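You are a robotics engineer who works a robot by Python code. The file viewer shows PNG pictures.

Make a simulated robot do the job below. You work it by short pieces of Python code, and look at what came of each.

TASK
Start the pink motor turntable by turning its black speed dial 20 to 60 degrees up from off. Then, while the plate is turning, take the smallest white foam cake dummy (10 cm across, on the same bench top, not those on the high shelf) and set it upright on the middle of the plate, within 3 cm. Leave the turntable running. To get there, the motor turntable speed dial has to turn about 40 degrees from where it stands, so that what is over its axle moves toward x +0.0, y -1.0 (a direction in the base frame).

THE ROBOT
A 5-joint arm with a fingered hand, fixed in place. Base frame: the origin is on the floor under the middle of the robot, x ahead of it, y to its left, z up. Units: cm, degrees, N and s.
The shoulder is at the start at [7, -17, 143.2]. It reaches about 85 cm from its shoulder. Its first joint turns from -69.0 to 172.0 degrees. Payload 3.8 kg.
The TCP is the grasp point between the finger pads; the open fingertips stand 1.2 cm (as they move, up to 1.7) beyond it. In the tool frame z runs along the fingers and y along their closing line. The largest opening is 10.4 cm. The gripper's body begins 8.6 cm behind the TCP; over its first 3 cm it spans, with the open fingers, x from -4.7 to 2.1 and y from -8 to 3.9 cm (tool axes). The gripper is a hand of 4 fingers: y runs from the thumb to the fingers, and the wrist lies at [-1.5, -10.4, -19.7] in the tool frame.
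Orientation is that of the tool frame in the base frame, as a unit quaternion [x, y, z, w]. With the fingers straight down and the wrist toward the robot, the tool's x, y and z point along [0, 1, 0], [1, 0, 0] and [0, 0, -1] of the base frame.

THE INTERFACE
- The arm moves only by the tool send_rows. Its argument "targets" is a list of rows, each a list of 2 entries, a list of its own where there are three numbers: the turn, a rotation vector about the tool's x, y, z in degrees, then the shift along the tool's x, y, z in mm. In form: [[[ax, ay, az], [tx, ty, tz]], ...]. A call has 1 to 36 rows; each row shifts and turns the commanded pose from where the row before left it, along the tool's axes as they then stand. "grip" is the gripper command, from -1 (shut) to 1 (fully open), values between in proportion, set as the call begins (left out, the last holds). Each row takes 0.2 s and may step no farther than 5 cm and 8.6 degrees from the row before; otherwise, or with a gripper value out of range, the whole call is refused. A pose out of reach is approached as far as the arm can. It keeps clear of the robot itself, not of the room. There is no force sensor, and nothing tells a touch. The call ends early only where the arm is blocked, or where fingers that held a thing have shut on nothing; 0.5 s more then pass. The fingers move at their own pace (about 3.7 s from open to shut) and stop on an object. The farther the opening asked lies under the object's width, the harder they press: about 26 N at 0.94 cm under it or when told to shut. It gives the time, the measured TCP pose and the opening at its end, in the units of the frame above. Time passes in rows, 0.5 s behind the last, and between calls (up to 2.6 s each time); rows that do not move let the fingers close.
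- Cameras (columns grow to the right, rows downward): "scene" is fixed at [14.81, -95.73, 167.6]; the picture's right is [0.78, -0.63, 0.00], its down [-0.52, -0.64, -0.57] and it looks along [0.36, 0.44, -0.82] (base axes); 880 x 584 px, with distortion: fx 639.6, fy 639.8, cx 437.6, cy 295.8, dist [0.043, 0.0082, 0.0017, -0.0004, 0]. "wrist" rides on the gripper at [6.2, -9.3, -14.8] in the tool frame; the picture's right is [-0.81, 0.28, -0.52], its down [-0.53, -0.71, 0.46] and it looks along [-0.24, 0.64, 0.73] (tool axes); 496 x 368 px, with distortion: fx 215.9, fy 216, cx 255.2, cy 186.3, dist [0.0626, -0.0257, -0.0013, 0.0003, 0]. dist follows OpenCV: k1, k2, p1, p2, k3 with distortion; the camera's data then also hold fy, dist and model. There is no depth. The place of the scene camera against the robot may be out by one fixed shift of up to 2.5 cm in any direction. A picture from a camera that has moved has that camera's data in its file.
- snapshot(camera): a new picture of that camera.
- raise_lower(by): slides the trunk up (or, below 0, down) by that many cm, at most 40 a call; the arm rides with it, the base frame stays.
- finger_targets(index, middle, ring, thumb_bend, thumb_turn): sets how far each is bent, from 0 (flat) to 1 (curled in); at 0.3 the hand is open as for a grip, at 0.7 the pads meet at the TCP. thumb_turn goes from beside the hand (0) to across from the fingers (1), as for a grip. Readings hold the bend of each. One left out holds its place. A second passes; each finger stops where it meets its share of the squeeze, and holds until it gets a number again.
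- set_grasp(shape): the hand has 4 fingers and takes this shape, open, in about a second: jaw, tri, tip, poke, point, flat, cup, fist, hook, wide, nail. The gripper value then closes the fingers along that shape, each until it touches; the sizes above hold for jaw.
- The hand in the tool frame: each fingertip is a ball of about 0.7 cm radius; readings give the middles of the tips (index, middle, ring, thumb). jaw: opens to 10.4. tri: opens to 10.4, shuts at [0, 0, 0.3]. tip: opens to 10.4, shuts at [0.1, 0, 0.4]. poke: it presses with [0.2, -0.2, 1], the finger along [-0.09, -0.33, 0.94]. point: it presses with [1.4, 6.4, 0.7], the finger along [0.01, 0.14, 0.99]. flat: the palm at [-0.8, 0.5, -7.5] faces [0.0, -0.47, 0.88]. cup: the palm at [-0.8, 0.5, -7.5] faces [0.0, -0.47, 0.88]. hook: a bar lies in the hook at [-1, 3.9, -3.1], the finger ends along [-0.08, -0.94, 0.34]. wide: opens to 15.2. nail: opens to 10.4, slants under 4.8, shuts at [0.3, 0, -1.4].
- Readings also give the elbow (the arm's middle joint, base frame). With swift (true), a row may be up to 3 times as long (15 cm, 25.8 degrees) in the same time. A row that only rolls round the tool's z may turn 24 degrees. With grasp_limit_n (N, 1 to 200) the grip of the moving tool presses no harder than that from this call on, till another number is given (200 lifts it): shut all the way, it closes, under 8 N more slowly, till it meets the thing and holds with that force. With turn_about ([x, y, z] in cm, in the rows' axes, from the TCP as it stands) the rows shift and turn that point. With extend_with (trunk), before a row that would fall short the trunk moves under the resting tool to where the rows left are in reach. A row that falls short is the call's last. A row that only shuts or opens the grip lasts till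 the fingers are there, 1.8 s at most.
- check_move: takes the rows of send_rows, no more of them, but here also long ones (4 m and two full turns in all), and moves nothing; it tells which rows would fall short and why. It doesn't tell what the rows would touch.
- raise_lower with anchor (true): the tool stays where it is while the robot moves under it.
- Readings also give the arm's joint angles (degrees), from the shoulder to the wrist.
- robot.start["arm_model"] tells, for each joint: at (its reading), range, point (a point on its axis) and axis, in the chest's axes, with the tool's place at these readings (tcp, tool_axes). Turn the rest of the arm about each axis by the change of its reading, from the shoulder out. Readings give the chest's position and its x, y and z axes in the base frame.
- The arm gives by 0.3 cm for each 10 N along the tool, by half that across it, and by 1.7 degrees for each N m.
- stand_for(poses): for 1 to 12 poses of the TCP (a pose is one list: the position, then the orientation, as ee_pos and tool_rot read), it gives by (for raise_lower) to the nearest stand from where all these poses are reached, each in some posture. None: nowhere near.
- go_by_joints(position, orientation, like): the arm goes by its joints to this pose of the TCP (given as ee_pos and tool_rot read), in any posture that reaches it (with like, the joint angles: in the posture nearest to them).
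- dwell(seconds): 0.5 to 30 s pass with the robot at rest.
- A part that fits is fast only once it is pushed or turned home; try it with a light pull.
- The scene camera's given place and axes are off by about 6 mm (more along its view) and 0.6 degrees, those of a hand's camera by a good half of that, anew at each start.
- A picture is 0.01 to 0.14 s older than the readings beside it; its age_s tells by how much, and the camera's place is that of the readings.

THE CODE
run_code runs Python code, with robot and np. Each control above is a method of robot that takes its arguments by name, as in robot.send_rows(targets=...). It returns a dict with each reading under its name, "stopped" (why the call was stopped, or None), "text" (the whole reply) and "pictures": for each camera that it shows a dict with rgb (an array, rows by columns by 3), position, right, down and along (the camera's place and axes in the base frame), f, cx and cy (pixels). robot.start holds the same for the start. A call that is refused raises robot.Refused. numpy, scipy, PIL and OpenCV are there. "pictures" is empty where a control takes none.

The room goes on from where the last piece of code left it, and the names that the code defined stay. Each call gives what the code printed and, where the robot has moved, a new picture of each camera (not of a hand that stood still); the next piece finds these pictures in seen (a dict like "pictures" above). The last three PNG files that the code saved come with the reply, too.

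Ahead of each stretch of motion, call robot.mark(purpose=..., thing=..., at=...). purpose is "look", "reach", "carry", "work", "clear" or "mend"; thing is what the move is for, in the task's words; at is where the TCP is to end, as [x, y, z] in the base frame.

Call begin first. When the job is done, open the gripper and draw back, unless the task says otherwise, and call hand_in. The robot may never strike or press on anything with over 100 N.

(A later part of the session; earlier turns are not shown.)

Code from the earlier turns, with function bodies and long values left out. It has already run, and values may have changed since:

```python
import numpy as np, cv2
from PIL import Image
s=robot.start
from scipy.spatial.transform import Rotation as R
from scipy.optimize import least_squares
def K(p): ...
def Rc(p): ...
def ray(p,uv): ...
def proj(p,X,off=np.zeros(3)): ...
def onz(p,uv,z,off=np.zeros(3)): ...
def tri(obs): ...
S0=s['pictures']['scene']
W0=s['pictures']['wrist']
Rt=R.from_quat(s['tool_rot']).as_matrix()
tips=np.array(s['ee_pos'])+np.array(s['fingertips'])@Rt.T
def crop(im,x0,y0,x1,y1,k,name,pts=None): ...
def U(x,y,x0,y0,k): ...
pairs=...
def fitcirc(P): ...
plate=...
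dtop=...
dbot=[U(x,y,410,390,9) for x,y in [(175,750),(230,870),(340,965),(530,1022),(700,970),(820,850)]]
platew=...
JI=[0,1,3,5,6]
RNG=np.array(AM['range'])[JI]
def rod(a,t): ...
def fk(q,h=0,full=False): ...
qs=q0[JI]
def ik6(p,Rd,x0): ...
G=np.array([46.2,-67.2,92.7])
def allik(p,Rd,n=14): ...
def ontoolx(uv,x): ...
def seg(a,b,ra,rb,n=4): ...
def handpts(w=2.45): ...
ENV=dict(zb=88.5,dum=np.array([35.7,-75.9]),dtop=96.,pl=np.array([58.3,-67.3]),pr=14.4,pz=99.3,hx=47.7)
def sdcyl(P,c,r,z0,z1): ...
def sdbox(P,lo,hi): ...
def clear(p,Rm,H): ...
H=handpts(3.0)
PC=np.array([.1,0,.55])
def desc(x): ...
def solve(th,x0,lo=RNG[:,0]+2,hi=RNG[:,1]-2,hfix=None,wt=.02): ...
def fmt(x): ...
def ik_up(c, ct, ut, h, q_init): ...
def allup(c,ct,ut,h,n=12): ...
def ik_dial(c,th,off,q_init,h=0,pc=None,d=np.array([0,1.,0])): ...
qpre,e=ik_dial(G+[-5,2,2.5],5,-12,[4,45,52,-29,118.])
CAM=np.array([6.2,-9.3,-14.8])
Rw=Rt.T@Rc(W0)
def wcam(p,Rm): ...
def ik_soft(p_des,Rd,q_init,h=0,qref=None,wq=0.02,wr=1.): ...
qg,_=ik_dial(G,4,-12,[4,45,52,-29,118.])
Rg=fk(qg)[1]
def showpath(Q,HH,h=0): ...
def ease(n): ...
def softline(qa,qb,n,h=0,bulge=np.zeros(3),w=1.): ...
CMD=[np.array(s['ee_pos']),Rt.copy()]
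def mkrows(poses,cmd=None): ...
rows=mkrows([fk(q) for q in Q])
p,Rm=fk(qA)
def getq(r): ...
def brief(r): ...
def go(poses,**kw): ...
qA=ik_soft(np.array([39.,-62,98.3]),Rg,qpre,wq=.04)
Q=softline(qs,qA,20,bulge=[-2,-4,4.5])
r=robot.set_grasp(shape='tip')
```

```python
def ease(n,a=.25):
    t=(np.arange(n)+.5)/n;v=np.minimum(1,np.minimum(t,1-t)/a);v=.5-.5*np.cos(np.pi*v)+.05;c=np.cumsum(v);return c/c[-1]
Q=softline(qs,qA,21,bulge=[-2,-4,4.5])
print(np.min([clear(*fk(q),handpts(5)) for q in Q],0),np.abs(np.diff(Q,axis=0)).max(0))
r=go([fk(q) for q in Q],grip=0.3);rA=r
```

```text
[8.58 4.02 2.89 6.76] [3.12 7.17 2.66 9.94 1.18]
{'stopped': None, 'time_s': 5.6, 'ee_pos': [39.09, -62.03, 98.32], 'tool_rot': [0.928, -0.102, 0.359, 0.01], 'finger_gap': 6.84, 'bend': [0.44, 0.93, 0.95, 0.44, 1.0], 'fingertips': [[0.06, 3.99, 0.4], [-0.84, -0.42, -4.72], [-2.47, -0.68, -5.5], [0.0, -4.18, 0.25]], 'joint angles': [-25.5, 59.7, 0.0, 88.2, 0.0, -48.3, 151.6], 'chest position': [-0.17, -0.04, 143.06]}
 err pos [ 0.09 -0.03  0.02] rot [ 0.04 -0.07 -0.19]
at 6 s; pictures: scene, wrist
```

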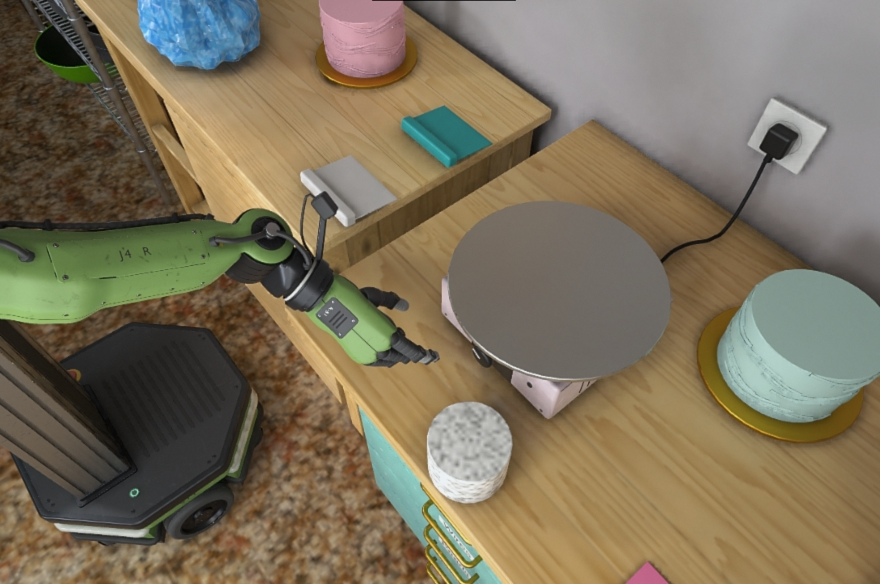

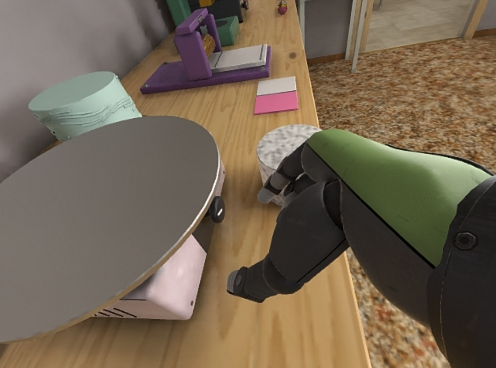

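```python
S1=seen['scene'];W1=seen['wrist']
def tipsof(r): return np.array(r['ee_pos'])+np.array(r['fingertips'])@R.from_quat(r['tool_rot']).as_matrix().T
print({k:v for k,v in W1.items() if k!='rgb'})
def avg(cam,n=6): return np.mean([robot.snapshot(camera=cam)['pictures'][cam]['rgb'].astype(float) for i in range(n)],0).astype(np.uint8)
def gam(im,g=.6): return (255*(im/255.)**g).astype(np.uint8)
crop(gam(W1['rgb']),180,165,260,265,12,'a.png')
crop(W1['rgb'],0,60,340,368,4,'b.png',proj(W1,tipsof(rA)[[0,3]]))
crop(S1['rgb'],360,270,520,400,8,'c.png',proj(S1,tipsof(rA)[[0,3]]))
```

```text
{'position': array([ 35.64, -52.63, 113.81]), 'right': array([-0.98, -0.07, -0.17]), 'down': array([ 0.06,  0.75, -0.66]), 'along': array([ 0.18, -0.65, -0.74]), 'f': 215.9, 'cx': 255.2, 'cy': 186.3, 'fy': 216.0, 'dist': array([ 0.06, -0.03, -0.  ,  0.  ,  0.  ]), 'model': 'radial', 'age_s': 0.024}
at 6 s; pictures: a.png, b.png, c.png
```

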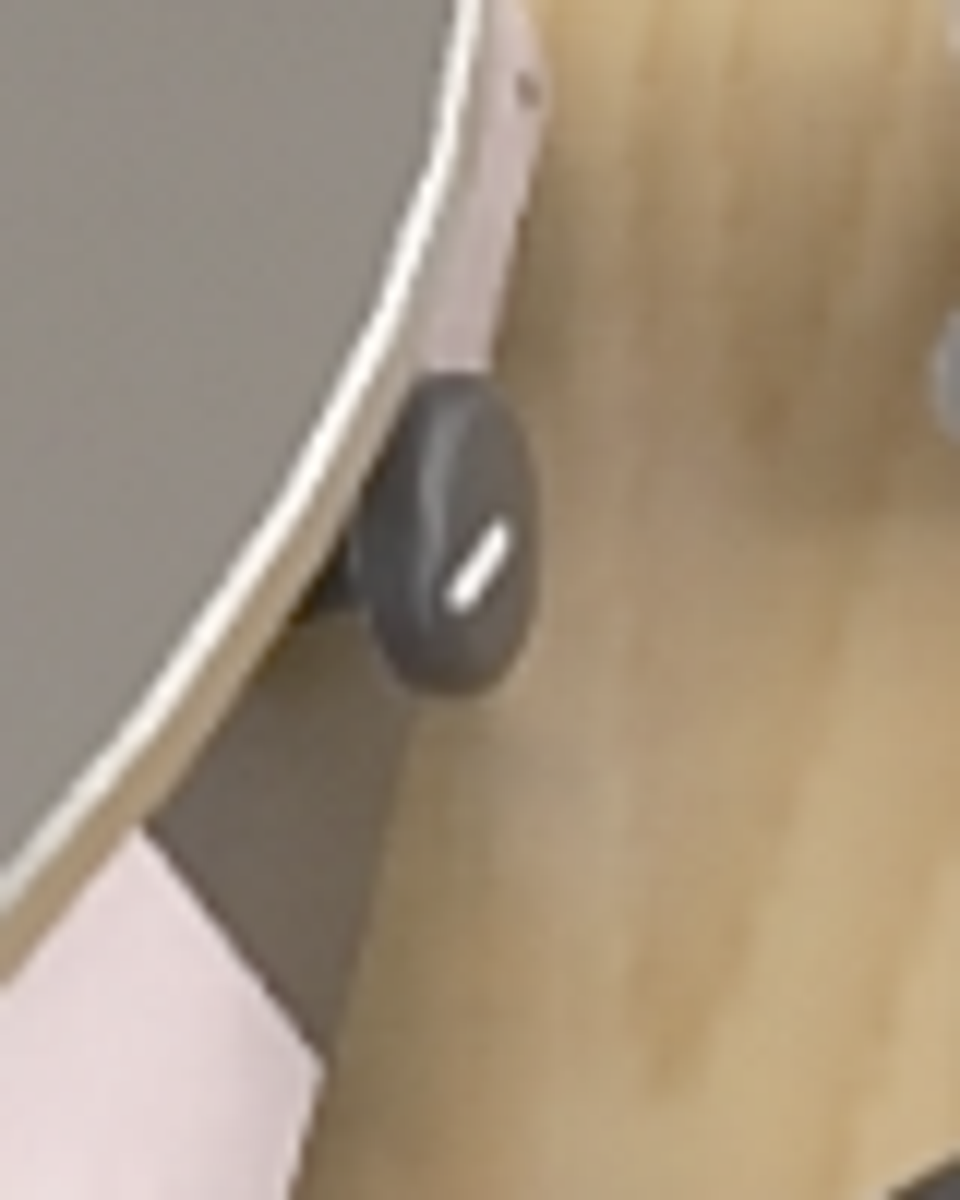

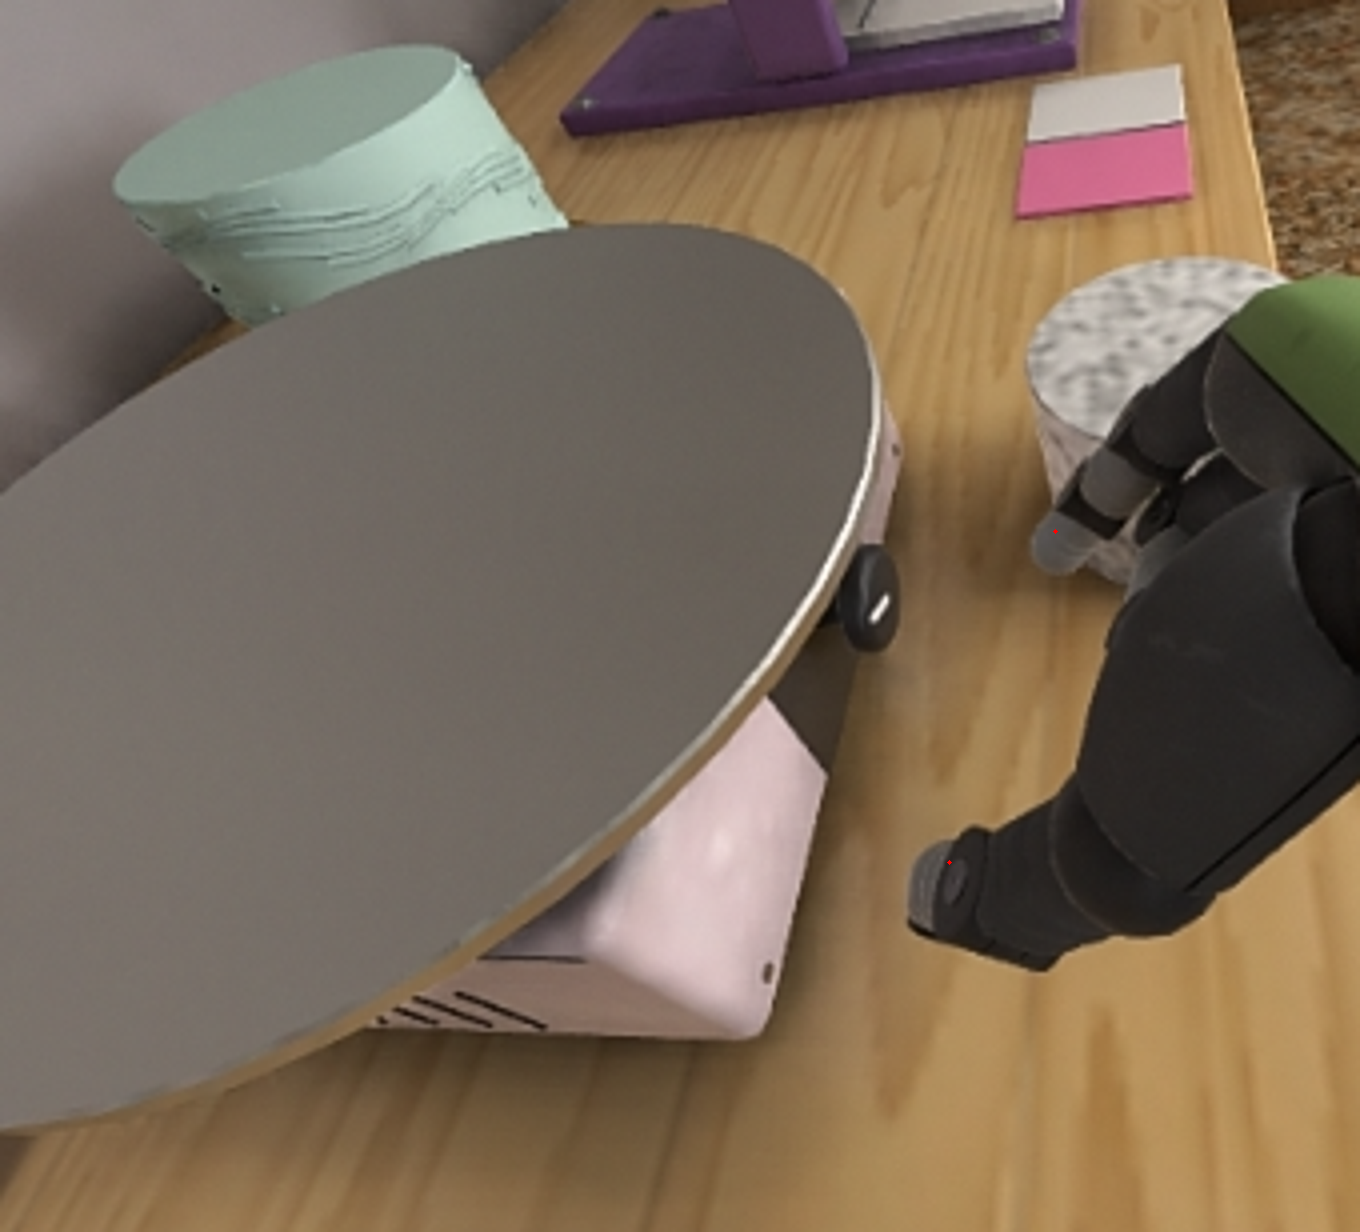

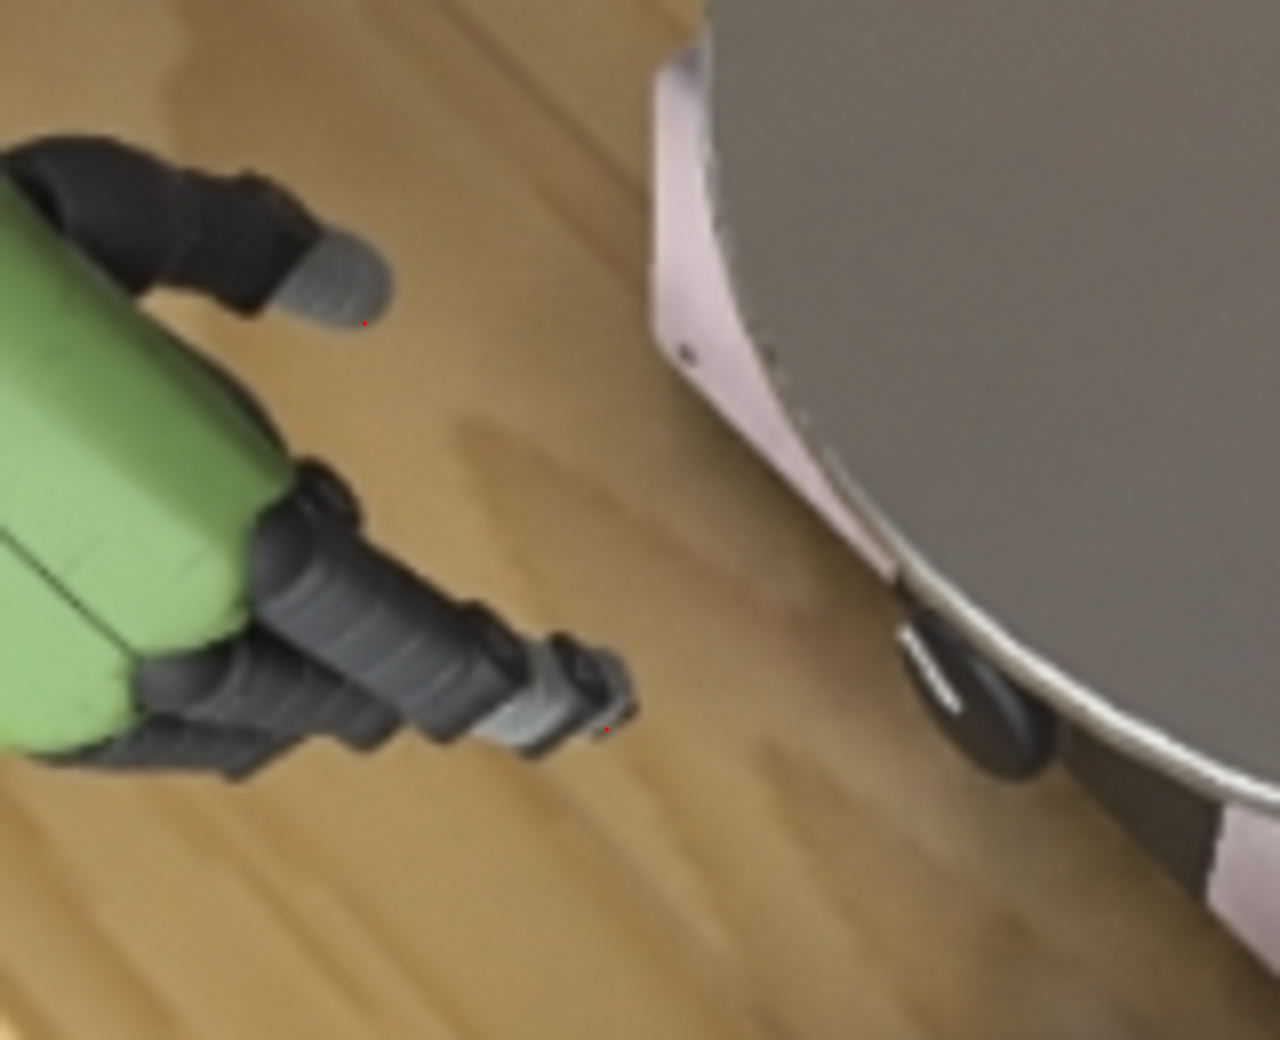

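```python
def adj(p,d):
    M=Rc(p);q=dict(p);M2=M@R.from_rotvec(np.radians(d[3:])).as_matrix()
    q.update(position=np.array(p['position'])+M@d[:3],right=M2[:,0],down=M2[:,1],along=M2[:,2]);return q
CAMS={'S':S0,'W0':W0,'W1':W1}
t0=tips;t1=tipsof(rA)
known=[('S',t0[0],U(487,260,360,0,5),.8),('S',t0[1],U(528,295,360,0,5),.8),('S',t0[2],U(572,311,360,0,5),.8),('S',t0[3],U(145,450,360,0,5),.8),
('S',t1[3],U(345,282,360,270,8),.6),('S',t1[0],U(590,692,360,270,8),.6),
('W0',t0[0],U(1060,321,0,100,4),.8),('W0',t0[1],U(1112,357,0,100,4),.8),('W0',t0[3],U(913,858,0,100,4),2),
('W1',t1[0],U(1058,547,0,60,4),.8),('W1',t1[3],U(950,890,0,60,4),2)]
feat={k:[('S',a),('W0',b)] for k,(a,b) in pairs.items()}
feat['screwL']=[('S',U(686,354,360,270,8)),('W1',U(767,972,0,60,4))]
feat['screwR']=[('S',U(556,1102,430,190,5)),('W1',U(528,90,180,165,12))]
feat['panelL']=[('S',U(892,585,360,270,8)),('W1',U(326,1070,180,165,12))]
feat['ptr_in']=[('S',U(346,472,455,325,14)),('W1',U(501,530,180,165,12))]
feat['ptr_out']=[('S',U(249,330,455,325,14)),('W1',U(455,605,180,165,12))]
feat['card']=[('S',np.array([649.3,561.5])),('W1',U(1016,216,0,60,4))]
plate1=[U(x,y,0,60,4) for x,y in [(0,492),(130,400),(250,329),(400,266),(560,229),(660,223),(770,243),(840,296),(872,385),(862,480),(820,578),(750,680),(640,795),(480,922),(300,1030),(100,1105)]]
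dtop1=[U(x,y,0,60,4) for x,y in [(1280,276),(1190,257),(1110,272),(1050,312),(1028,360),(1045,408),(1095,436)]]
fk_=list(feat)
def bundle():
    x0=np.r_[np.zeros(12),58.3,-67.3,99.3,14.3,35.7,-75.9,96,np.concatenate([tri([(CAMS[c],u) for c,u in feat[k]])[0] for k in feat])]
    def cams(x): return {k:adj(p,x[:6] if k[0]=='S' else x[6:12]) for k,p in CAMS.items()}
    def f(x):
        C=cams(x);e=[x[:3]/1.3,x[3:6]/.5,x[6:9]/.3,x[9:12]/.35]
        for c,X,u,sg in known: e.append((proj(C[c],X)[0]-u)/sg)
        for i,k in enumerate(feat):
            for c,u in feat[k]: e.append((proj(C[c],x[19+3*i:22+3*i])[0]-u)/.5)
        for c,pts,cc,rr in circs(x):
            P=np.array([onz(C[c],u,cc[2]) for u in pts]);d=P-cc;Pn=cc+d/np.linalg.norm(d,axis=1)[:,None]*rr
            tn=np.c_[-d[:,1],d[:,0],0*d[:,0]]*.01;a=proj(C[c],Pn);b=proj(C[c],Pn+tn)-a;b/=np.linalg.norm(b,axis=1)[:,None]
            dd=np.array(pts)-a;e.append((dd[:,0]*b[:,1]-dd[:,1]*b[:,0])/.7)
        return np.concatenate(e)
    r=least_squares(f,x0,loss='soft_l1');x=r.x;sd=np.sqrt(np.diag(np.linalg.inv(r.jac.T@r.jac)))
    print('cost',r.cost,len(r.fun));print('scene',x[:6],'wrist',x[6:12]);print('plate',x[12:16],sd[12:16],'dummy',x[16:19],sd[16:19])
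    for i,k in enumerate(feat): print(k,x[19+3*i:22+3*i],sd[19+3*i:22+3*i])
    print(r.fun[12:12+2*len(known)].round(1))
    return x,cams(x)
def circs(x): return [('S',plate,x[12:15],x[15]),('W0',platew,x[12:15],x[15]),('W1',plate1,x[12:15],x[15]),('S',dtop,x[16:19],5.),('W1',dtop1,x[16:19],5.)]
xb,C=bundle()
for z in (87,87.5,88,88.5): print(z,fitcirc([onz(C['S'],u,z) for u in dbot]))
```

```text
cost 15.898225830946622 145
scene [-0.33  1.18 -0.41  0.34  0.43  0.27] wrist [-0.04 -0.24  0.29  0.2   0.   -0.13]
plate [ 58.21 -68.11  98.66  14.53] [0.08 0.07 0.08 0.04] dummy [ 35.58 -76.41  95.29] [0.07 0.08 0.09]
c1 [ 95.52 -32.69  85.33] [0.36 0.18 0.36]
c2 [ 97.62 -41.05  87.14] [0.34 0.16 0.31]
teal [ 79.87 -18.84  85.79] [0.34 0.22 0.44]
teal2 [ 79.75 -32.96  85.92] [0.26 0.14 0.31]
white [ 57.62 -18.89  85.99] [0.14 0.16 0.34]
white2 [ 57.59 -32.86  85.92] [0.12 0.09 0.24]
screwL [ 47.02 -58.44  90.06] [0.09 0.06 0.17]
screwR [ 47.04 -77.82  90.01] [0.09 0.1  0.14]
panelL [ 47.01 -64.09  89.26] [0.08 0.07 0.15]
ptr_in [ 44.7  -68.14  93.06] [0.08 0.08 0.12]
ptr_out [ 44.69 -66.71  93.82] [0.07 0.07 0.12]
card [ 44.17 -98.71  87.96] [0.13 0.15 0.19]
[-0.5  0.2  0.2  0.1 -0.6  0.2  0.2  0.4  0.4 -0.1  0.1 -2.2  1.3  0.6
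  0.8  1.   0.1 -0.4 -0.1 -0.9 -0.1 -0.5]
87 (array([ 35.66, -76.31]), np.float64(4.99), np.float64(0.026))
87.5 (array([ 35.52, -76.44]), np.float64(4.96), np.float64(0.026))
88 (array([ 35.38, -76.56]), np.float64(4.93), np.float64(0.026))
88.5 (array([ 35.25, -76.69]), np.float64(4.9), np.float64(0.026))
at 6 s; pictures: none, as the robot has not moved
```

```python
silW=[U(x,y,180,165,12) for x,y in [(460,370),(500,392),(530,450),(541,540),(532,620),(500,678),(455,697),(405,684),(368,630),(354,560),(415,388)]]
silS=[U(x,y,455,325,14) for x,y in [(275,293),(245,360),(262,425),(300,495),(350,555),(400,590),(450,601),(490,587),(525,550),(540,510)]]
def dialsurf(c,Rr,t,fl):
    a=np.linspace(0,2*np.pi,90);b=np.linspace(0,np.pi/2,8);pr=[]
    for sgn in (-1,1):
        for bb in b: pr.append((sgn*(t/2-fl+fl*np.sin(bb)),Rr-fl+fl*np.cos(bb)))
    return np.array([[c[0]+x,c[1]+r*np.cos(aa),c[2]+r*np.sin(aa)] for x,r in pr for aa in a])
def sild(p,P,pts):
    uv=proj(p,P);ang=np.linspace(0,2*np.pi,360,endpoint=False);N=np.c_[np.cos(ang),np.sin(ang)]
    return (np.array(pts)@N.T-(uv@N.T).max(0)).max(1)
for fl in (.2,.35,.5):
    rr=least_squares(lambda x:np.r_[sild(C['W1'],dialsurf(x[:3],x[3],x[4],fl),silW),sild(C['S'],dialsurf(x[:3],x[3],x[4],fl),silS)],[45.3,-68.1,93,1.7,1.1],diff_step=1e-4)
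    print(fl,rr.x,rr.fun.round(1))
D=rr.x
crop(gam(S1['rgb'],.5),455,325,515,385,16,'a.png')
crop(gam(W1['rgb'],.45),195,190,235,230,24,'b.png')
```

```text
0.2 [ 45.24 -68.12  93.05   1.65   0.91] [ 0.4 -0.4 -0.2 -0.1 -0.2 -0.6 -0.  -0.4  0.   0.2 -0.8  0.6  0.1  0.2
  0.4  0.5  0.3 -0.   0.3 -0.   0.4]
0.35 [ 45.25 -68.12  93.04   1.66   1.02] [ 0.3 -0.3 -0.2 -0.2 -0.3 -0.5 -0.1 -0.3 -0.   0.1 -0.7  0.5  0.2  0.1
  0.3  0.4  0.3  0.1  0.2 -0.   0.5]
0.5 [ 45.25 -68.13  93.04   1.68   1.13] [ 0.2 -0.1 -0.3 -0.3 -0.3 -0.4 -0.3 -0.2 -0.   0.  -0.7  0.4  0.3  0.1
  0.2  0.4  0.3  0.2  0.   0.   0.5]
at 6 s; pictures: a.png, b.png
```

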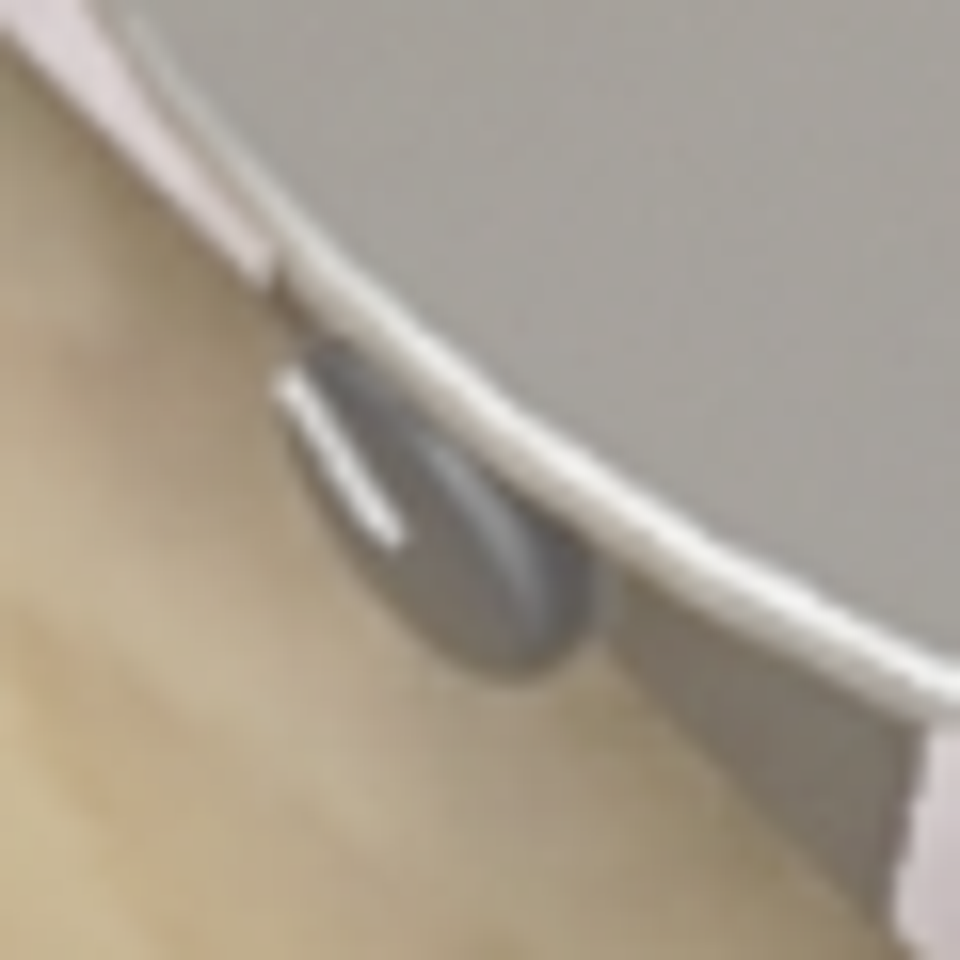

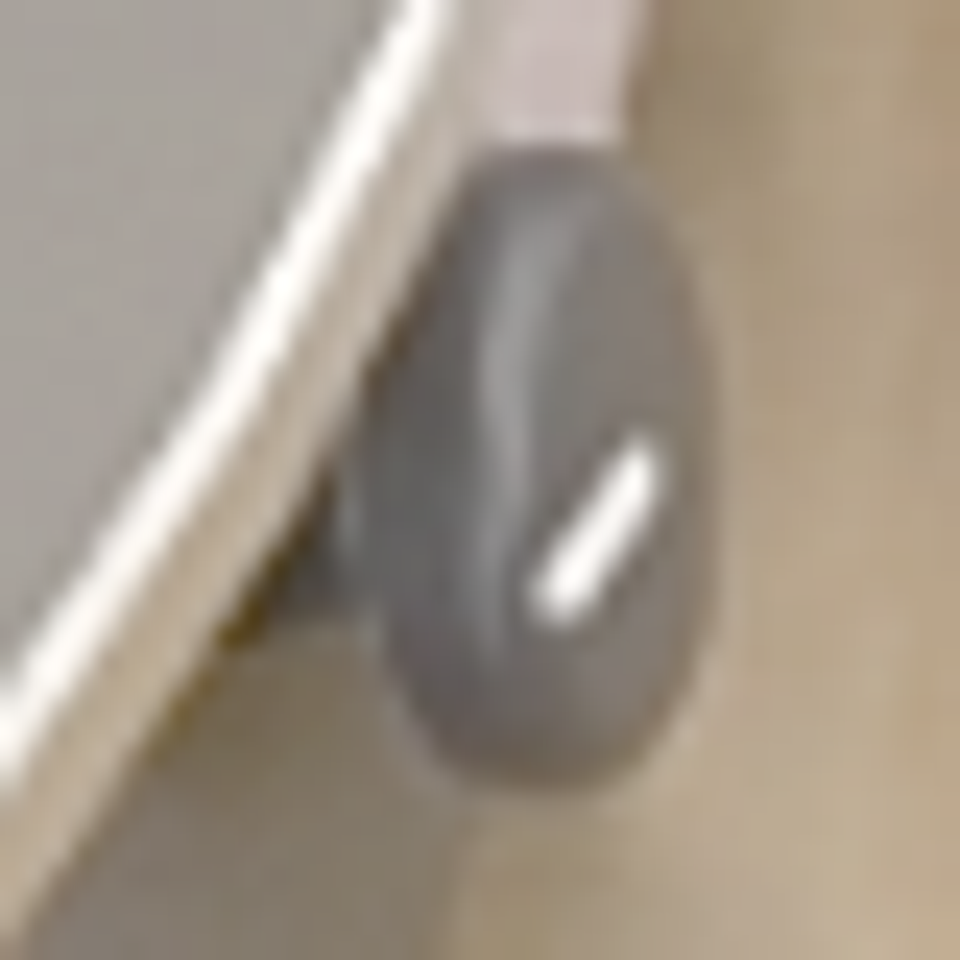

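```python
RA=R.from_quat(rA['tool_rot']).as_matrix();pA=np.array(rA['ee_pos'])
for n,a,b in [('iPIP',(470,672),(1160,437)),('iDIP',(548,697),(1090,502)),('iMCP',(295,560),(1250,365)),('tIP',(255,245),(1005,900))]:
    X,e=tri([(C['S'],U(*a,360,270,8)),(C['W1'],U(*b,0,60,4))]);print(n,RA.T@(X-pA),e)
def ontx(uv,x):
    d=RA.T@ray(C['S'],uv);o=RA.T@(C['S']['position']-pA);return o+d*(x-o[0])/d[0]
for n,a,x in [('iPIP',(470,672),0),('iDIP',(548,697),0),('iMCP',(295,560),0),('mPIP',(365,690),-1.2),('mMCP',(175,670),-1.5),('rPIP',(250,725),-2.9),('rMCP',(70,715),-3.3),('tIP',(255,245),0),('tMP',(80,200),0)]: print(n,ontx(U(*a,360,270,8),x))
def handpts(w=2.45):
    H=[]
    ti=(0,-w*.55-3.0,-1.9);tm=(0,-w*.2-3.4,-5.3)
    H+=seg((0,-w,.25),ti,.72,.95,3)+seg(ti,tm,.95,1.2,3)+seg(tm,(0,-3.5,-9),1.2,2,3)
    dp=(0.05,w*.85+.8,-1.3);ip=(.1,w*.5+1.9,-3.4)
    H+=seg((.05,w,.4),dp,.7,.85,3)+seg(dp,ip,.85,1,3)+seg(ip,(.3,2.4,-7.5),1,1.2,3)
    for x,dz in ((-1.2,0),(-3.,-.6)):
        H+=seg((x-.3,2.7,-7.6+dz),(x,2.4,-3.4+dz),1.2,1,3)+seg((x,2.4,-3.4+dz),(x+.3,0,-2.9+dz),1,.9,2)+seg((x+.3,0,-2.9+dz),(x+.4,-.5,-4.8+dz),.9,.7,2)
    for x in (-3.2,.6):
        H+=seg((x,2.4,-8.6),(x,-3,-11.5),1.5,1.6,4)+seg((x,1,-8),(x,-4,-10),1.5,1.5,3)
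    H+=seg((-1.5,-5.5,-13.2),(-1.5,-10.4,-19.7),3.3,3.8,4)
    H+=[np.array([6.2,-9.3,-14.8,2.3])]
    return np.array(H)
def overlay(p,im,pose,HH,box,k,name):
    x0,y0,x1,y1=box;c=np.array(Image.fromarray(im[y0:y1,x0:x1]).resize(((x1-x0)*k,(y1-y0)*k),Image.BICUBIC))
    P=pose[0]+HH[:,:3]@pose[1].T
    for X,rad,uv in zip(P,HH[:,3],proj(p,P)):
        cv2.circle(c,(int((uv[0]-x0+.5)*k),int((uv[1]-y0+.5)*k)),int(k*rad*p['f']/((X-p['position'])@p['along'])),(255,0,0),1)
    Image.fromarray(c).save(name)
overlay(C['S'],S1['rgb'],(pA,RA),handpts(4.08),(220,180,470,400),5,'a.png')
ENV.update(zb=87.7,dum=np.array([35.55,-76.4]),dtop=95.3,pl=np.array([58.2,-68.1]),pr=14.55,pz=98.7,hx=47.0)
H=handpts(2.36);PC=np.array([.03,0,.33]);G=np.array([45.35,-68.12,93.05])
for off in (0,-4,-7,-10):
    q=np.array([4,45,52,-29,118.])
    for th in (-5,0,5,10,20,30,35,40):
        q,e=ik_dial(G,th,off,q);print(round(e,3),fmt(np.r_[q,0]))
```

```text
iPIP [ 0.42  4.45 -3.64] [array([-0.6,  0.4]), array([-1. , -0.2])]
iDIP [ 0.14  4.4  -1.04] [array([ 0.6, -0.4]), array([0.9, 0.2])]
iMCP [ 0.92  3.02 -7.17] [array([ 0.3, -0.1]), array([0.5, 0.1])]
tIP [-0.07 -4.65 -1.78] [array([-0.2,  0.2]), array([-0.6, -0.2])]
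iPIP [ 0.    4.   -2.71]
iDIP [ 0.    4.35 -0.96]
iMCP [ 0.    2.16 -5.63]
mPIP [-1.2   3.49 -3.63]
mMCP [-1.5   3.19 -7.58]
rPIP [-2.9   2.9  -4.21]
rMCP [-3.3   2.65 -7.8 ]
tIP [ 0.   -4.61 -1.83]
tMP [ 0.   -4.81 -5.96]
0.0 q[  4.  46.  51. -25. 110.   0.] th -5 off 0 z[ 0.59 -0.07 -0.81] tilt 54 cl[4.5 1.3 0.6 0.9]
0.0 q[  3.  47.  45. -11. 121.   0.] th 0 off 0 z[ 0.73  0.   -0.68] tilt 43 cl[4.6 0.1 1.6 0.9]
0.0 q[  4.  46.  38.   1. 127.   0.] th 5 off 0 z[ 0.83  0.05 -0.56] tilt 34 cl[ 4.1 -0.8  2.   0.9]
0.0 q[  9.  44.  26.  14. 132.   0.] th 10 off -0 z[ 0.9   0.07 -0.42] tilt 26 cl[ 3.1 -0.7  2.3  0.9]
0.682 q[ 13.  42.  17.  23. 143.   0.] th 20 off -2 z[ 0.96  0.06 -0.26] tilt 15 cl[ 2.2 -0.8  1.9  1.1]
1.082 q[ 14.  42.  15.  25. 155.   0.] th 30 off -2 z[ 0.99  0.02 -0.12] tilt 7 cl[ 1.5 -0.2  1.3  1.2]
1.147 q[ 14.  41.  14.  26. 161.   0.] th 35 off -3 z[ 1.   -0.01 -0.06] tilt 4 cl[1.  0.2 1.1 1.2]
1.124 q[ 15.  41.  13.  27. 167.   0.] th 40 off -2 z[ 1.   -0.05 -0.01] tilt 3 cl[0.5 0.6 0.9 1.2]
0.0 q[  7.  46.  52. -35. 107.   0.] th -5 off -4 z[ 0.5  -0.11 -0.86] tilt 60 cl[4.5 2.  0.3 0.8]
0.0 q[  3.  46.  49. -21. 120.   0.] th 0 off -4 z[ 0.68 -0.05 -0.73] tilt 47 cl[4.6 0.8 1.3 0.8]
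0.0 q[  2.  46.  45. -11. 128.   0.] th 5 off -4 z[ 0.78 -0.   -0.62] tilt 38 cl[ 4.4 -0.1  1.6  0.8]
0.0 q[  4.  45.  39.  -2. 135.   0.] th 10 off -4 z[ 0.86  0.03 -0.52] tilt 31 cl[ 3.6 -0.2  1.8  0.8]
0.0 q[ 10.  43.  25.  14. 145.   0.] th 20 off -4 z[ 0.95  0.04 -0.31] tilt 18 cl[ 2.2 -0.9  1.8  0.9]
0.268 q[ 15.  41.  15.  23. 154.   0.] th 30 off -5 z[ 0.99 -0.01 -0.15] tilt 9 cl[ 1.3 -0.3  1.4  0.9]
0.34 q[ 15.  41.  14.  23. 160.   0.] th 35 off -5 z[ 1.   -0.04 -0.09] tilt 6 cl[0.8 0.  1.2 0.9]
0.327 q[ 16.  41.  13.  24. 166.   0.] th 40 off -5 z[ 1.   -0.07 -0.04] tilt 5 cl[0.3 0.4 1.  0.9]
0.015 q[ 14.  44.  49. -46.  99.   0.] th -5 off -7 z[ 0.36 -0.12 -0.93] tilt 69 cl[ 4.5  2.5 -0.6  0.7]
0.0 q[  4.  46.  51. -27. 120.   0.] th -0 off -7 z[ 0.65 -0.08 -0.76] tilt 50 cl[4.6 1.2 0.9 0.7]
0.0 q[  2.  46.  48. -18. 128.   0.] th 5 off -7 z[ 0.75 -0.04 -0.66] tilt 41 cl[4.4 0.4 1.3 0.7]
0.0 q[  2.  46.  44. -10. 135.   0.] th 10 off -7 z[ 0.83 -0.   -0.56] tilt 34 cl[3.9 0.2 1.5 0.7]
0.0 q[  5.  44.  35.   3. 147.   0.] th 20 off -7 z[ 0.93  0.02 -0.38] tilt 22 cl[ 2.5 -0.3  1.7  0.7]
0.0 q[  8.  43.  28.  11. 157.   0.] th 30 off -7 z[ 0.98 -0.01 -0.22] tilt 13 cl[ 1.5 -0.4  1.3  0.7]
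0.0 q[ 10.  42.  25.  14. 163.   0.] th 35 off -7 z[ 0.99 -0.04 -0.15] tilt 9 cl[ 1.2 -0.1  1.2  0.7]
0.0 q[ 10.  42.  25.  14. 168.   0.] th 40 off -7 z[ 0.99 -0.08 -0.1 ] tilt 7 cl[0.7 0.3 1.  0.7]
0.327 q[ 15.  44.  48. -48. 100.   0.] th -4 off -10 z[ 0.36 -0.13 -0.93] tilt 69 cl[ 4.6  2.6 -0.8  0.7]
0.0 q[ 31.  42.  30. -54.  83.   0.] th -0 off -10 z[ 0.15 -0.03 -0.99] tilt 81 cl[ 4.6  3.  -1.3  0.3]
0.0 q[ 45.  42.   9. -45.  75.   0.] th 5 off -10 z[ 0.14  0.06 -0.99] tilt 82 cl[ 4.4  2.8 -1.3  0.3]
0.807 q[ 56.  43. -11. -30.  73.   0.] th 8 off -11 z[ 0.25  0.08 -0.97] tilt 76 cl[ 4.5  2.6 -0.7  0.6]
3.324 q[ 59.  44. -15. -31.  73.   0.] th 11 off -13 z[ 0.25  0.12 -0.96] tilt 75 cl[ 5.   3.3 -1.4  0.6]
5.841 q[ 63.  44. -20. -30.  75.   0.] th 14 off -16 z[ 0.29  0.14 -0.95] tilt 73 cl[ 5.5  4.1 -0.6  0.7]
7.081 q[ 66.  45. -26. -24.  81.   0.] th 16 off -20 z[ 0.39  0.11 -0.92] tilt 67 cl[ 5.6  4.5 -0.9  0.4]
0.0 q[ 30.  39.  -8.  30. 158.   0.] th 40 off -10 z[ 0.98 -0.17 -0.07] tilt 10 cl[0.5 1.1 1.1 0.6]
at 6 s; pictures: a.png
```

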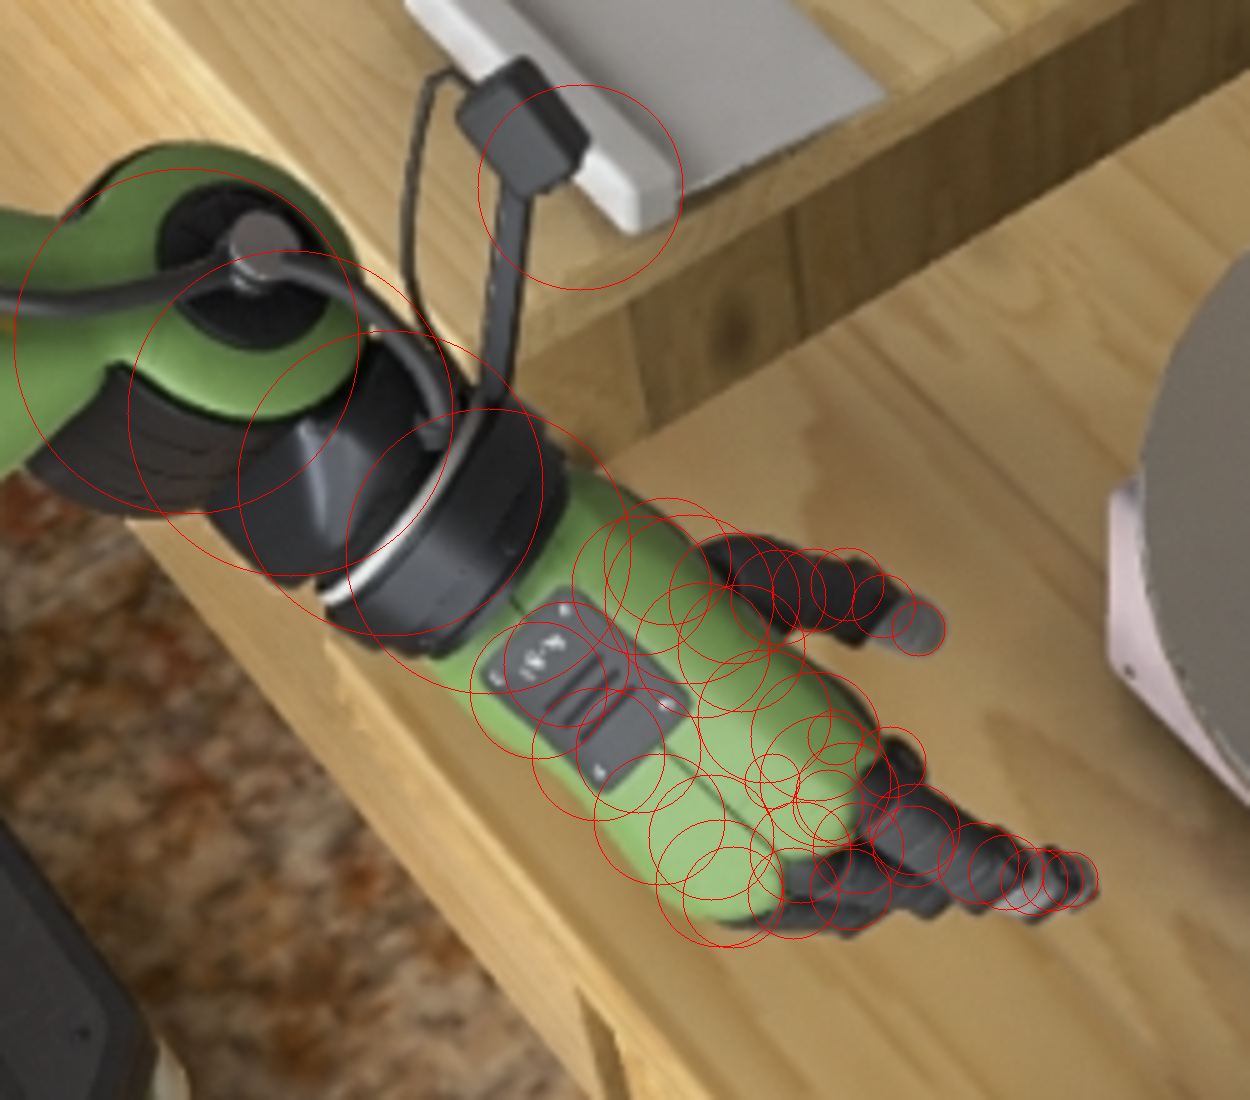

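```python
def handpts2(wi,wt):
    H=[]
    ti=(0,-wt*.65-1.95,-1.7);tm=(0,-wt*.3-3.3,-5.5)
    H+=seg((0,-wt,.28),ti,.72,.95,3)+seg(ti,tm,.95,1.2,3)+seg(tm,(0,-3.5,-9),1.2,2,3)
    dp=(0.1,wi*.85+1.,-1.1);ip=(.2,wi*.5+2.3,-3.5)
    H+=seg((.05,wi,.4),dp,.7,.85,3)+seg(dp,ip,.85,1,3)+seg(ip,(.5,2.8,-7.3),1,1.1,3)
    for x,dz,y in ((-1.2,0,3.4),(-2.9,-.6,2.9)):
        H+=seg((x-.3,2.9,-7.6),(x,y,-3.6+dz),1.1,1,3)+seg((x,y,-3.6+dz),(x+.3,.7,-3.2+dz),1,.9,2)+seg((x+.3,.7,-3.2+dz),(x+.4,-.5,-4.8+dz),.9,.7,2)
    for x in (-3.2,.6):
        H+=seg((x,2.4,-8.6),(x,-3,-11.5),1.5,1.6,4)+seg((x,1,-8),(x,-4,-10),1.5,1.5,3)
    H+=seg((-1.5,-6.,-13.9),(-1.5,-10.4,-19.7),3.5,4.,4)
    H+=[np.array([6.4,-10,-15.6,2.3])]
    return np.array(H)
for yc in (1.5,2.2):
  H=handpts2(2.36+yc,2.36-yc);PC=np.array([.03,yc,.34])
  for h in (0,-2):
    for off in (-4,-8):
        q=np.array([4,45,52,-29,118.])
        for th in (-3,0,5,10,20,30,35,40):
            q,e=ik_dial(G,th,off,q,h);print(yc,round(e,3),fmt(np.r_[q,h]))
```

```text
1.5 0.0 q[  3.  46.  56. -34. 113.   0.] th -3 off -4 z[ 0.56 -0.08 -0.82] tilt 56 cl[4.5 2.5 0.4 0.8]
1.5 0.0 q[  1.  46.  55. -26. 120.   0.] th 0 off -4 z[ 0.66 -0.05 -0.75] tilt 49 cl[4.6 2.  1.  0.8]
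1.5 0.0 q[ -1.  47.  52. -17. 129.   0.] th 5 off -4 z[ 0.76  0.   -0.65] tilt 40 cl[4.4 1.3 1.5 0.8]
1.5 0.0 q[ -1.  46.  48.  -9. 136.   0.] th 10 off -4 z[ 0.83  0.04 -0.55] tilt 33 cl[4.2 1.2 1.6 0.8]
1.5 0.0 q[  1.  45.  41.   3. 148.   0.] th 20 off -4 z[ 0.93  0.06 -0.36] tilt 22 cl[3.  0.7 1.8 0.8]
1.5 0.0 q[  3.  44.  35.  10. 159.   0.] th 30 off -4 z[ 0.98  0.04 -0.21] tilt 12 cl[2.1 0.5 1.5 0.8]
1.5 0.0 q[  4.  43.  34.  12. 165.   0.] th 35 off -4 z[ 0.99  0.01 -0.14] tilt 8 cl[1.8 0.7 1.4 0.8]
1.5 0.0 q[  4.  43.  33.  13. 171.   0.] th 40 off -4 z[ 1.   -0.02 -0.08] tilt 5 cl[1.6 1.  1.2 0.8]
1.5 0.0 q[  7.  45.  55. -43. 109.   0.] th -3 off -8 z[ 0.48 -0.11 -0.87] tilt 61 cl[4.5 3.1 0.1 0.7]
1.5 0.0 q[  3.  46.  56. -34. 119.   0.] th 0 off -8 z[ 0.61 -0.09 -0.79] tilt 52 cl[4.6 2.5 0.9 0.7]
1.5 0.0 q[  0.  46.  54. -25. 129.   0.] th 5 off -8 z[ 0.73 -0.04 -0.68] tilt 43 cl[4.4 1.9 1.1 0.7]
1.5 0.0 q[ -1.  46.  52. -17. 137.   0.] th 10 off -8 z[ 0.81 -0.01 -0.59] tilt 36 cl[4.2 1.7 1.2 0.7]
1.5 0.0 q[ -0.  46.  47.  -6. 149.   0.] th 20 off -8 z[ 0.91  0.02 -0.42] tilt 25 cl[3.3 1.3 1.4 0.7]
1.5 0.0 q[  1.  45.  43.   0. 161.   0.] th 30 off -8 z[ 0.96 -0.   -0.27] tilt 16 cl[2.5 0.8 1.4 0.7]
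1.5 0.0 q[  1.  44.  42.   2. 167.   0.] th 35 off -8 z[ 0.98 -0.02 -0.21] tilt 12 cl[2.2 1.  1.2 0.7]
1.5 0.0 q[  1.  44.  41.   3. 173.   0.] th 40 off -8 z[ 0.99 -0.06 -0.15] tilt 9 cl[1.9 1.3 1.1 0.7]
1.5 0.0 q[ -1.  48.  61. -34. 119.  -2.] th -3 off -4 z[ 0.61 -0.08 -0.79] tilt 53 cl[4.5 2.3 0.7 0.8]
1.5 0.0 q[ -3.  49.  60. -28. 125.  -2.] th 0 off -4 z[ 0.68 -0.05 -0.73] tilt 47 cl[4.6 1.9 1.2 0.8]
1.5 0.0 q[ -4.  49.  58. -20. 133.  -2.] th 5 off -4 z[ 0.77  0.   -0.63] tilt 39 cl[4.4 1.3 1.5 0.8]
1.5 0.0 q[ -5.  49.  55. -13. 140.  -2.] th 10 off -4 z[ 0.84  0.04 -0.54] tilt 33 cl[4.2 1.2 1.6 0.8]
1.5 0.0 q[ -4.  48.  49.  -3. 153.  -2.] th 20 off -4 z[ 0.93  0.07 -0.37] tilt 22 cl[3.  0.7 1.7 0.8]
1.5 0.0 q[ -2.  47.  45.   4. 164.  -2.] th 30 off -4 z[ 0.97  0.05 -0.22] tilt 13 cl[2.2 0.4 1.5 0.8]
1.5 0.0 q[ -2.  47.  44.   5. 170.  -2.] th 35 off -4 z[ 0.99  0.03 -0.16] tilt 9 cl[1.9 0.6 1.3 0.8]
1.5 0.0 q[ -2.  46.  44.   6. 176.  -2.] th 40 off -4 z[ 0.99 -0.01 -0.1 ] tilt 6 cl[1.7 0.8 1.2 0.8]
1.5 0.0 q[  2.  47.  61. -42. 117.  -2.] th -3 off -8 z[ 0.55 -0.12 -0.83] tilt 57 cl[4.5 2.9 0.5 0.7]
1.5 0.0 q[ -1.  48.  61. -35. 124.  -2.] th 0 off -8 z[ 0.64 -0.09 -0.76] tilt 50 cl[4.6 2.4 1.1 0.7]
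1.5 0.0 q[ -3.  49.  60. -27. 133.  -2.] th 5 off -8 z[ 0.75 -0.05 -0.67] tilt 42 cl[4.4 1.9 1.2 0.7]
1.5 0.0 q[ -4.  49.  58. -20. 141.  -2.] th 10 off -8 z[ 0.82 -0.01 -0.58] tilt 35 cl[4.2 1.7 1.3 0.7]
1.5 0.0 q[ -5.  48.  54. -11. 154.  -2.] th 20 off -8 z[ 0.91  0.02 -0.42] tilt 25 cl[3.3 1.3 1.4 0.7]
1.5 0.0 q[ -4.  48.  51.  -5. 165.  -2.] th 30 off -8 z[ 0.96  0.   -0.27] tilt 16 cl[2.5 0.8 1.4 0.7]
1.5 0.0 q[ -4.  47.  50.  -3. 171.  -2.] th 35 off -8 z[ 0.98 -0.02 -0.21] tilt 12 cl[2.2 1.  1.2 0.7]
1.5 0.0 q[ -4.  47.  49.  -2. 177.  -2.] th 40 off -8 z[ 0.99 -0.05 -0.16] tilt 9 cl[2.  1.2 1.1 0.7]
2.2 0.0 q[  3.  46.  58. -36. 113.   0.] th -3 off -4 z[ 0.55 -0.08 -0.83] tilt 57 cl[4.5 3.2 0.3 0.8]
2.2 0.0 q[  0.  46.  57. -29. 120.   0.] th 0 off -4 z[ 0.65 -0.05 -0.76] tilt 50 cl[4.6 2.7 0.9 0.8]
2.2 0.0 q[ -2.  47.  54. -19. 129.   0.] th 5 off -4 z[ 0.75  0.   -0.66] tilt 41 cl[4.4 2.  1.4 0.8]
2.2 0.0 q[ -2.  47.  51. -12. 137.   0.] th 10 off -4 z[ 0.83  0.04 -0.56] tilt 34 cl[4.2 1.8 1.6 0.8]
2.2 0.0 q[ -1.  46.  45.  -0. 149.   0.] th 20 off -4 z[ 0.92  0.07 -0.38] tilt 23 cl[3.3 1.4 1.7 0.8]
2.2 0.0 q[  0.  45.  41.   6. 161.   0.] th 30 off -4 z[ 0.97  0.05 -0.22] tilt 13 cl[2.6 1.  1.4 0.8]
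2.2 0.0 q[  1.  44.  39.   8. 167.   0.] th 35 off -4 z[ 0.99  0.03 -0.16] tilt 9 cl[2.3 1.1 1.2 0.8]
2.2 0.0 q[  1.  44.  39.   9. 173.   0.] th 40 off -4 z[ 0.99 -0.01 -0.1 ] tilt 6 cl[2.1 1.4 1.  0.8]
2.2 0.0 q[  7.  44.  57. -46. 108.   0.] th -3 off -8 z[ 0.46 -0.11 -0.88] tilt 63 cl[ 4.5  3.8 -0.2  0.7]
2.2 0.0 q[  3.  45.  58. -36. 119.   0.] th 0 off -8 z[ 0.6  -0.08 -0.8 ] tilt 53 cl[4.6 3.2 0.7 0.7]
2.2 0.0 q[ -1.  46.  57. -27. 129.   0.] th 5 off -8 z[ 0.72 -0.04 -0.69] tilt 44 cl[4.4 2.6 1.1 0.7]
2.2 0.0 q[ -2.  46.  55. -20. 137.   0.] th 10 off -8 z[ 0.8  -0.01 -0.6 ] tilt 37 cl[4.2 2.4 1.2 0.7]
2.2 0.0 q[ -2.  46.  50.  -9. 150.   0.] th 20 off -8 z[ 0.9   0.02 -0.43] tilt 25 cl[3.6 2.  1.3 0.7]
2.2 0.0 q[ -2.  45.  47.  -3. 162.   0.] th 30 off -8 z[ 0.96  0.01 -0.28] tilt 16 cl[2.9 1.4 1.3 0.7]
2.2 0.0 q[ -1.  45.  46.  -1. 168.   0.] th 35 off -8 z[ 0.98 -0.02 -0.22] tilt 12 cl[2.6 1.5 1.1 0.7]
2.2 0.0 q[ -1.  45.  45.   0. 174.   0.] th 40 off -8 z[ 0.99 -0.05 -0.16] tilt 10 cl[2.4 1.7 0.9 0.7]
2.2 0.0 q[ -1.  48.  63. -37. 118.  -2.] th -3 off -4 z[ 0.59 -0.08 -0.8 ] tilt 54 cl[4.5 3.  0.5 0.8]
2.2 0.0 q[ -3.  49.  62. -30. 125.  -2.] th 0 off -4 z[ 0.67 -0.05 -0.74] tilt 48 cl[4.6 2.6 1.1 0.8]
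2.2 0.0 q[ -5.  49.  60. -22. 134.  -2.] th 5 off -4 z[ 0.77  0.   -0.64] tilt 40 cl[4.4 2.  1.5 0.8]
2.2 0.0 q[ -6.  49.  58. -15. 141.  -2.] th 10 off -4 z[ 0.83  0.04 -0.55] tilt 34 cl[4.2 1.8 1.6 0.8]
2.2 0.0 q[ -6.  49.  53.  -5. 153.  -2.] th 20 off -4 z[ 0.92  0.07 -0.39] tilt 23 cl[3.4 1.5 1.7 0.8]
2.2 0.0 q[ -5.  48.  49.   1. 165.  -2.] th 30 off -4 z[ 0.97  0.06 -0.24] tilt 14 cl[2.6 0.9 1.4 0.8]
2.2 0.0 q[ -4.  48.  48.   3. 171.  -2.] th 35 off -4 z[ 0.98  0.04 -0.17] tilt 10 cl[2.4 1.  1.2 0.8]
2.2 0.0 q[ -4.  47.  48.   4. 177.  -2.] th 40 off -4 z[ 0.99  0.   -0.11] tilt 7 cl[2.2 1.3 1.  0.8]
2.2 0.0 q[  2.  47.  63. -44. 116.  -2.] th -3 off -8 z[ 0.54 -0.12 -0.84] tilt 58 cl[4.5 3.5 0.3 0.7]
2.2 0.0 q[ -1.  48.  63. -37. 124.  -2.] th 0 off -8 z[ 0.63 -0.09 -0.77] tilt 51 cl[4.6 3.1 0.9 0.7]
2.2 0.0 q[ -4.  49.  62. -29. 133.  -2.] th 5 off -8 z[ 0.74 -0.05 -0.67] tilt 42 cl[4.4 2.6 1.2 0.7]
2.2 0.0 q[ -5.  49.  60. -22. 141.  -2.] th 10 off -8 z[ 0.81 -0.01 -0.59] tilt 36 cl[4.2 2.4 1.3 0.7]
2.2 0.0 q[ -6.  49.  57. -13. 154.  -2.] th 20 off -8 z[ 0.9   0.02 -0.43] tilt 25 cl[3.6 2.  1.3 0.7]
2.2 0.0 q[ -6.  48.  54.  -7. 166.  -2.] th 30 off -8 z[ 0.96  0.01 -0.28] tilt 16 cl[2.9 1.4 1.2 0.7]
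2.2 0.0 q[ -6.  48.  53.  -5. 172.  -2.] th 35 off -8 z[ 0.98 -0.01 -0.22] tilt 13 cl[2.6 1.5 1.1 0.7]
2.2 0.0 q[ -5.  48.  53.  -4. 178.  -2.] th 40 off -8 z[ 0.99 -0.04 -0.16] tilt 10 cl[2.4 1.7 0.9 0.7]
at 6 s; pictures: none, as the robot has not moved
```

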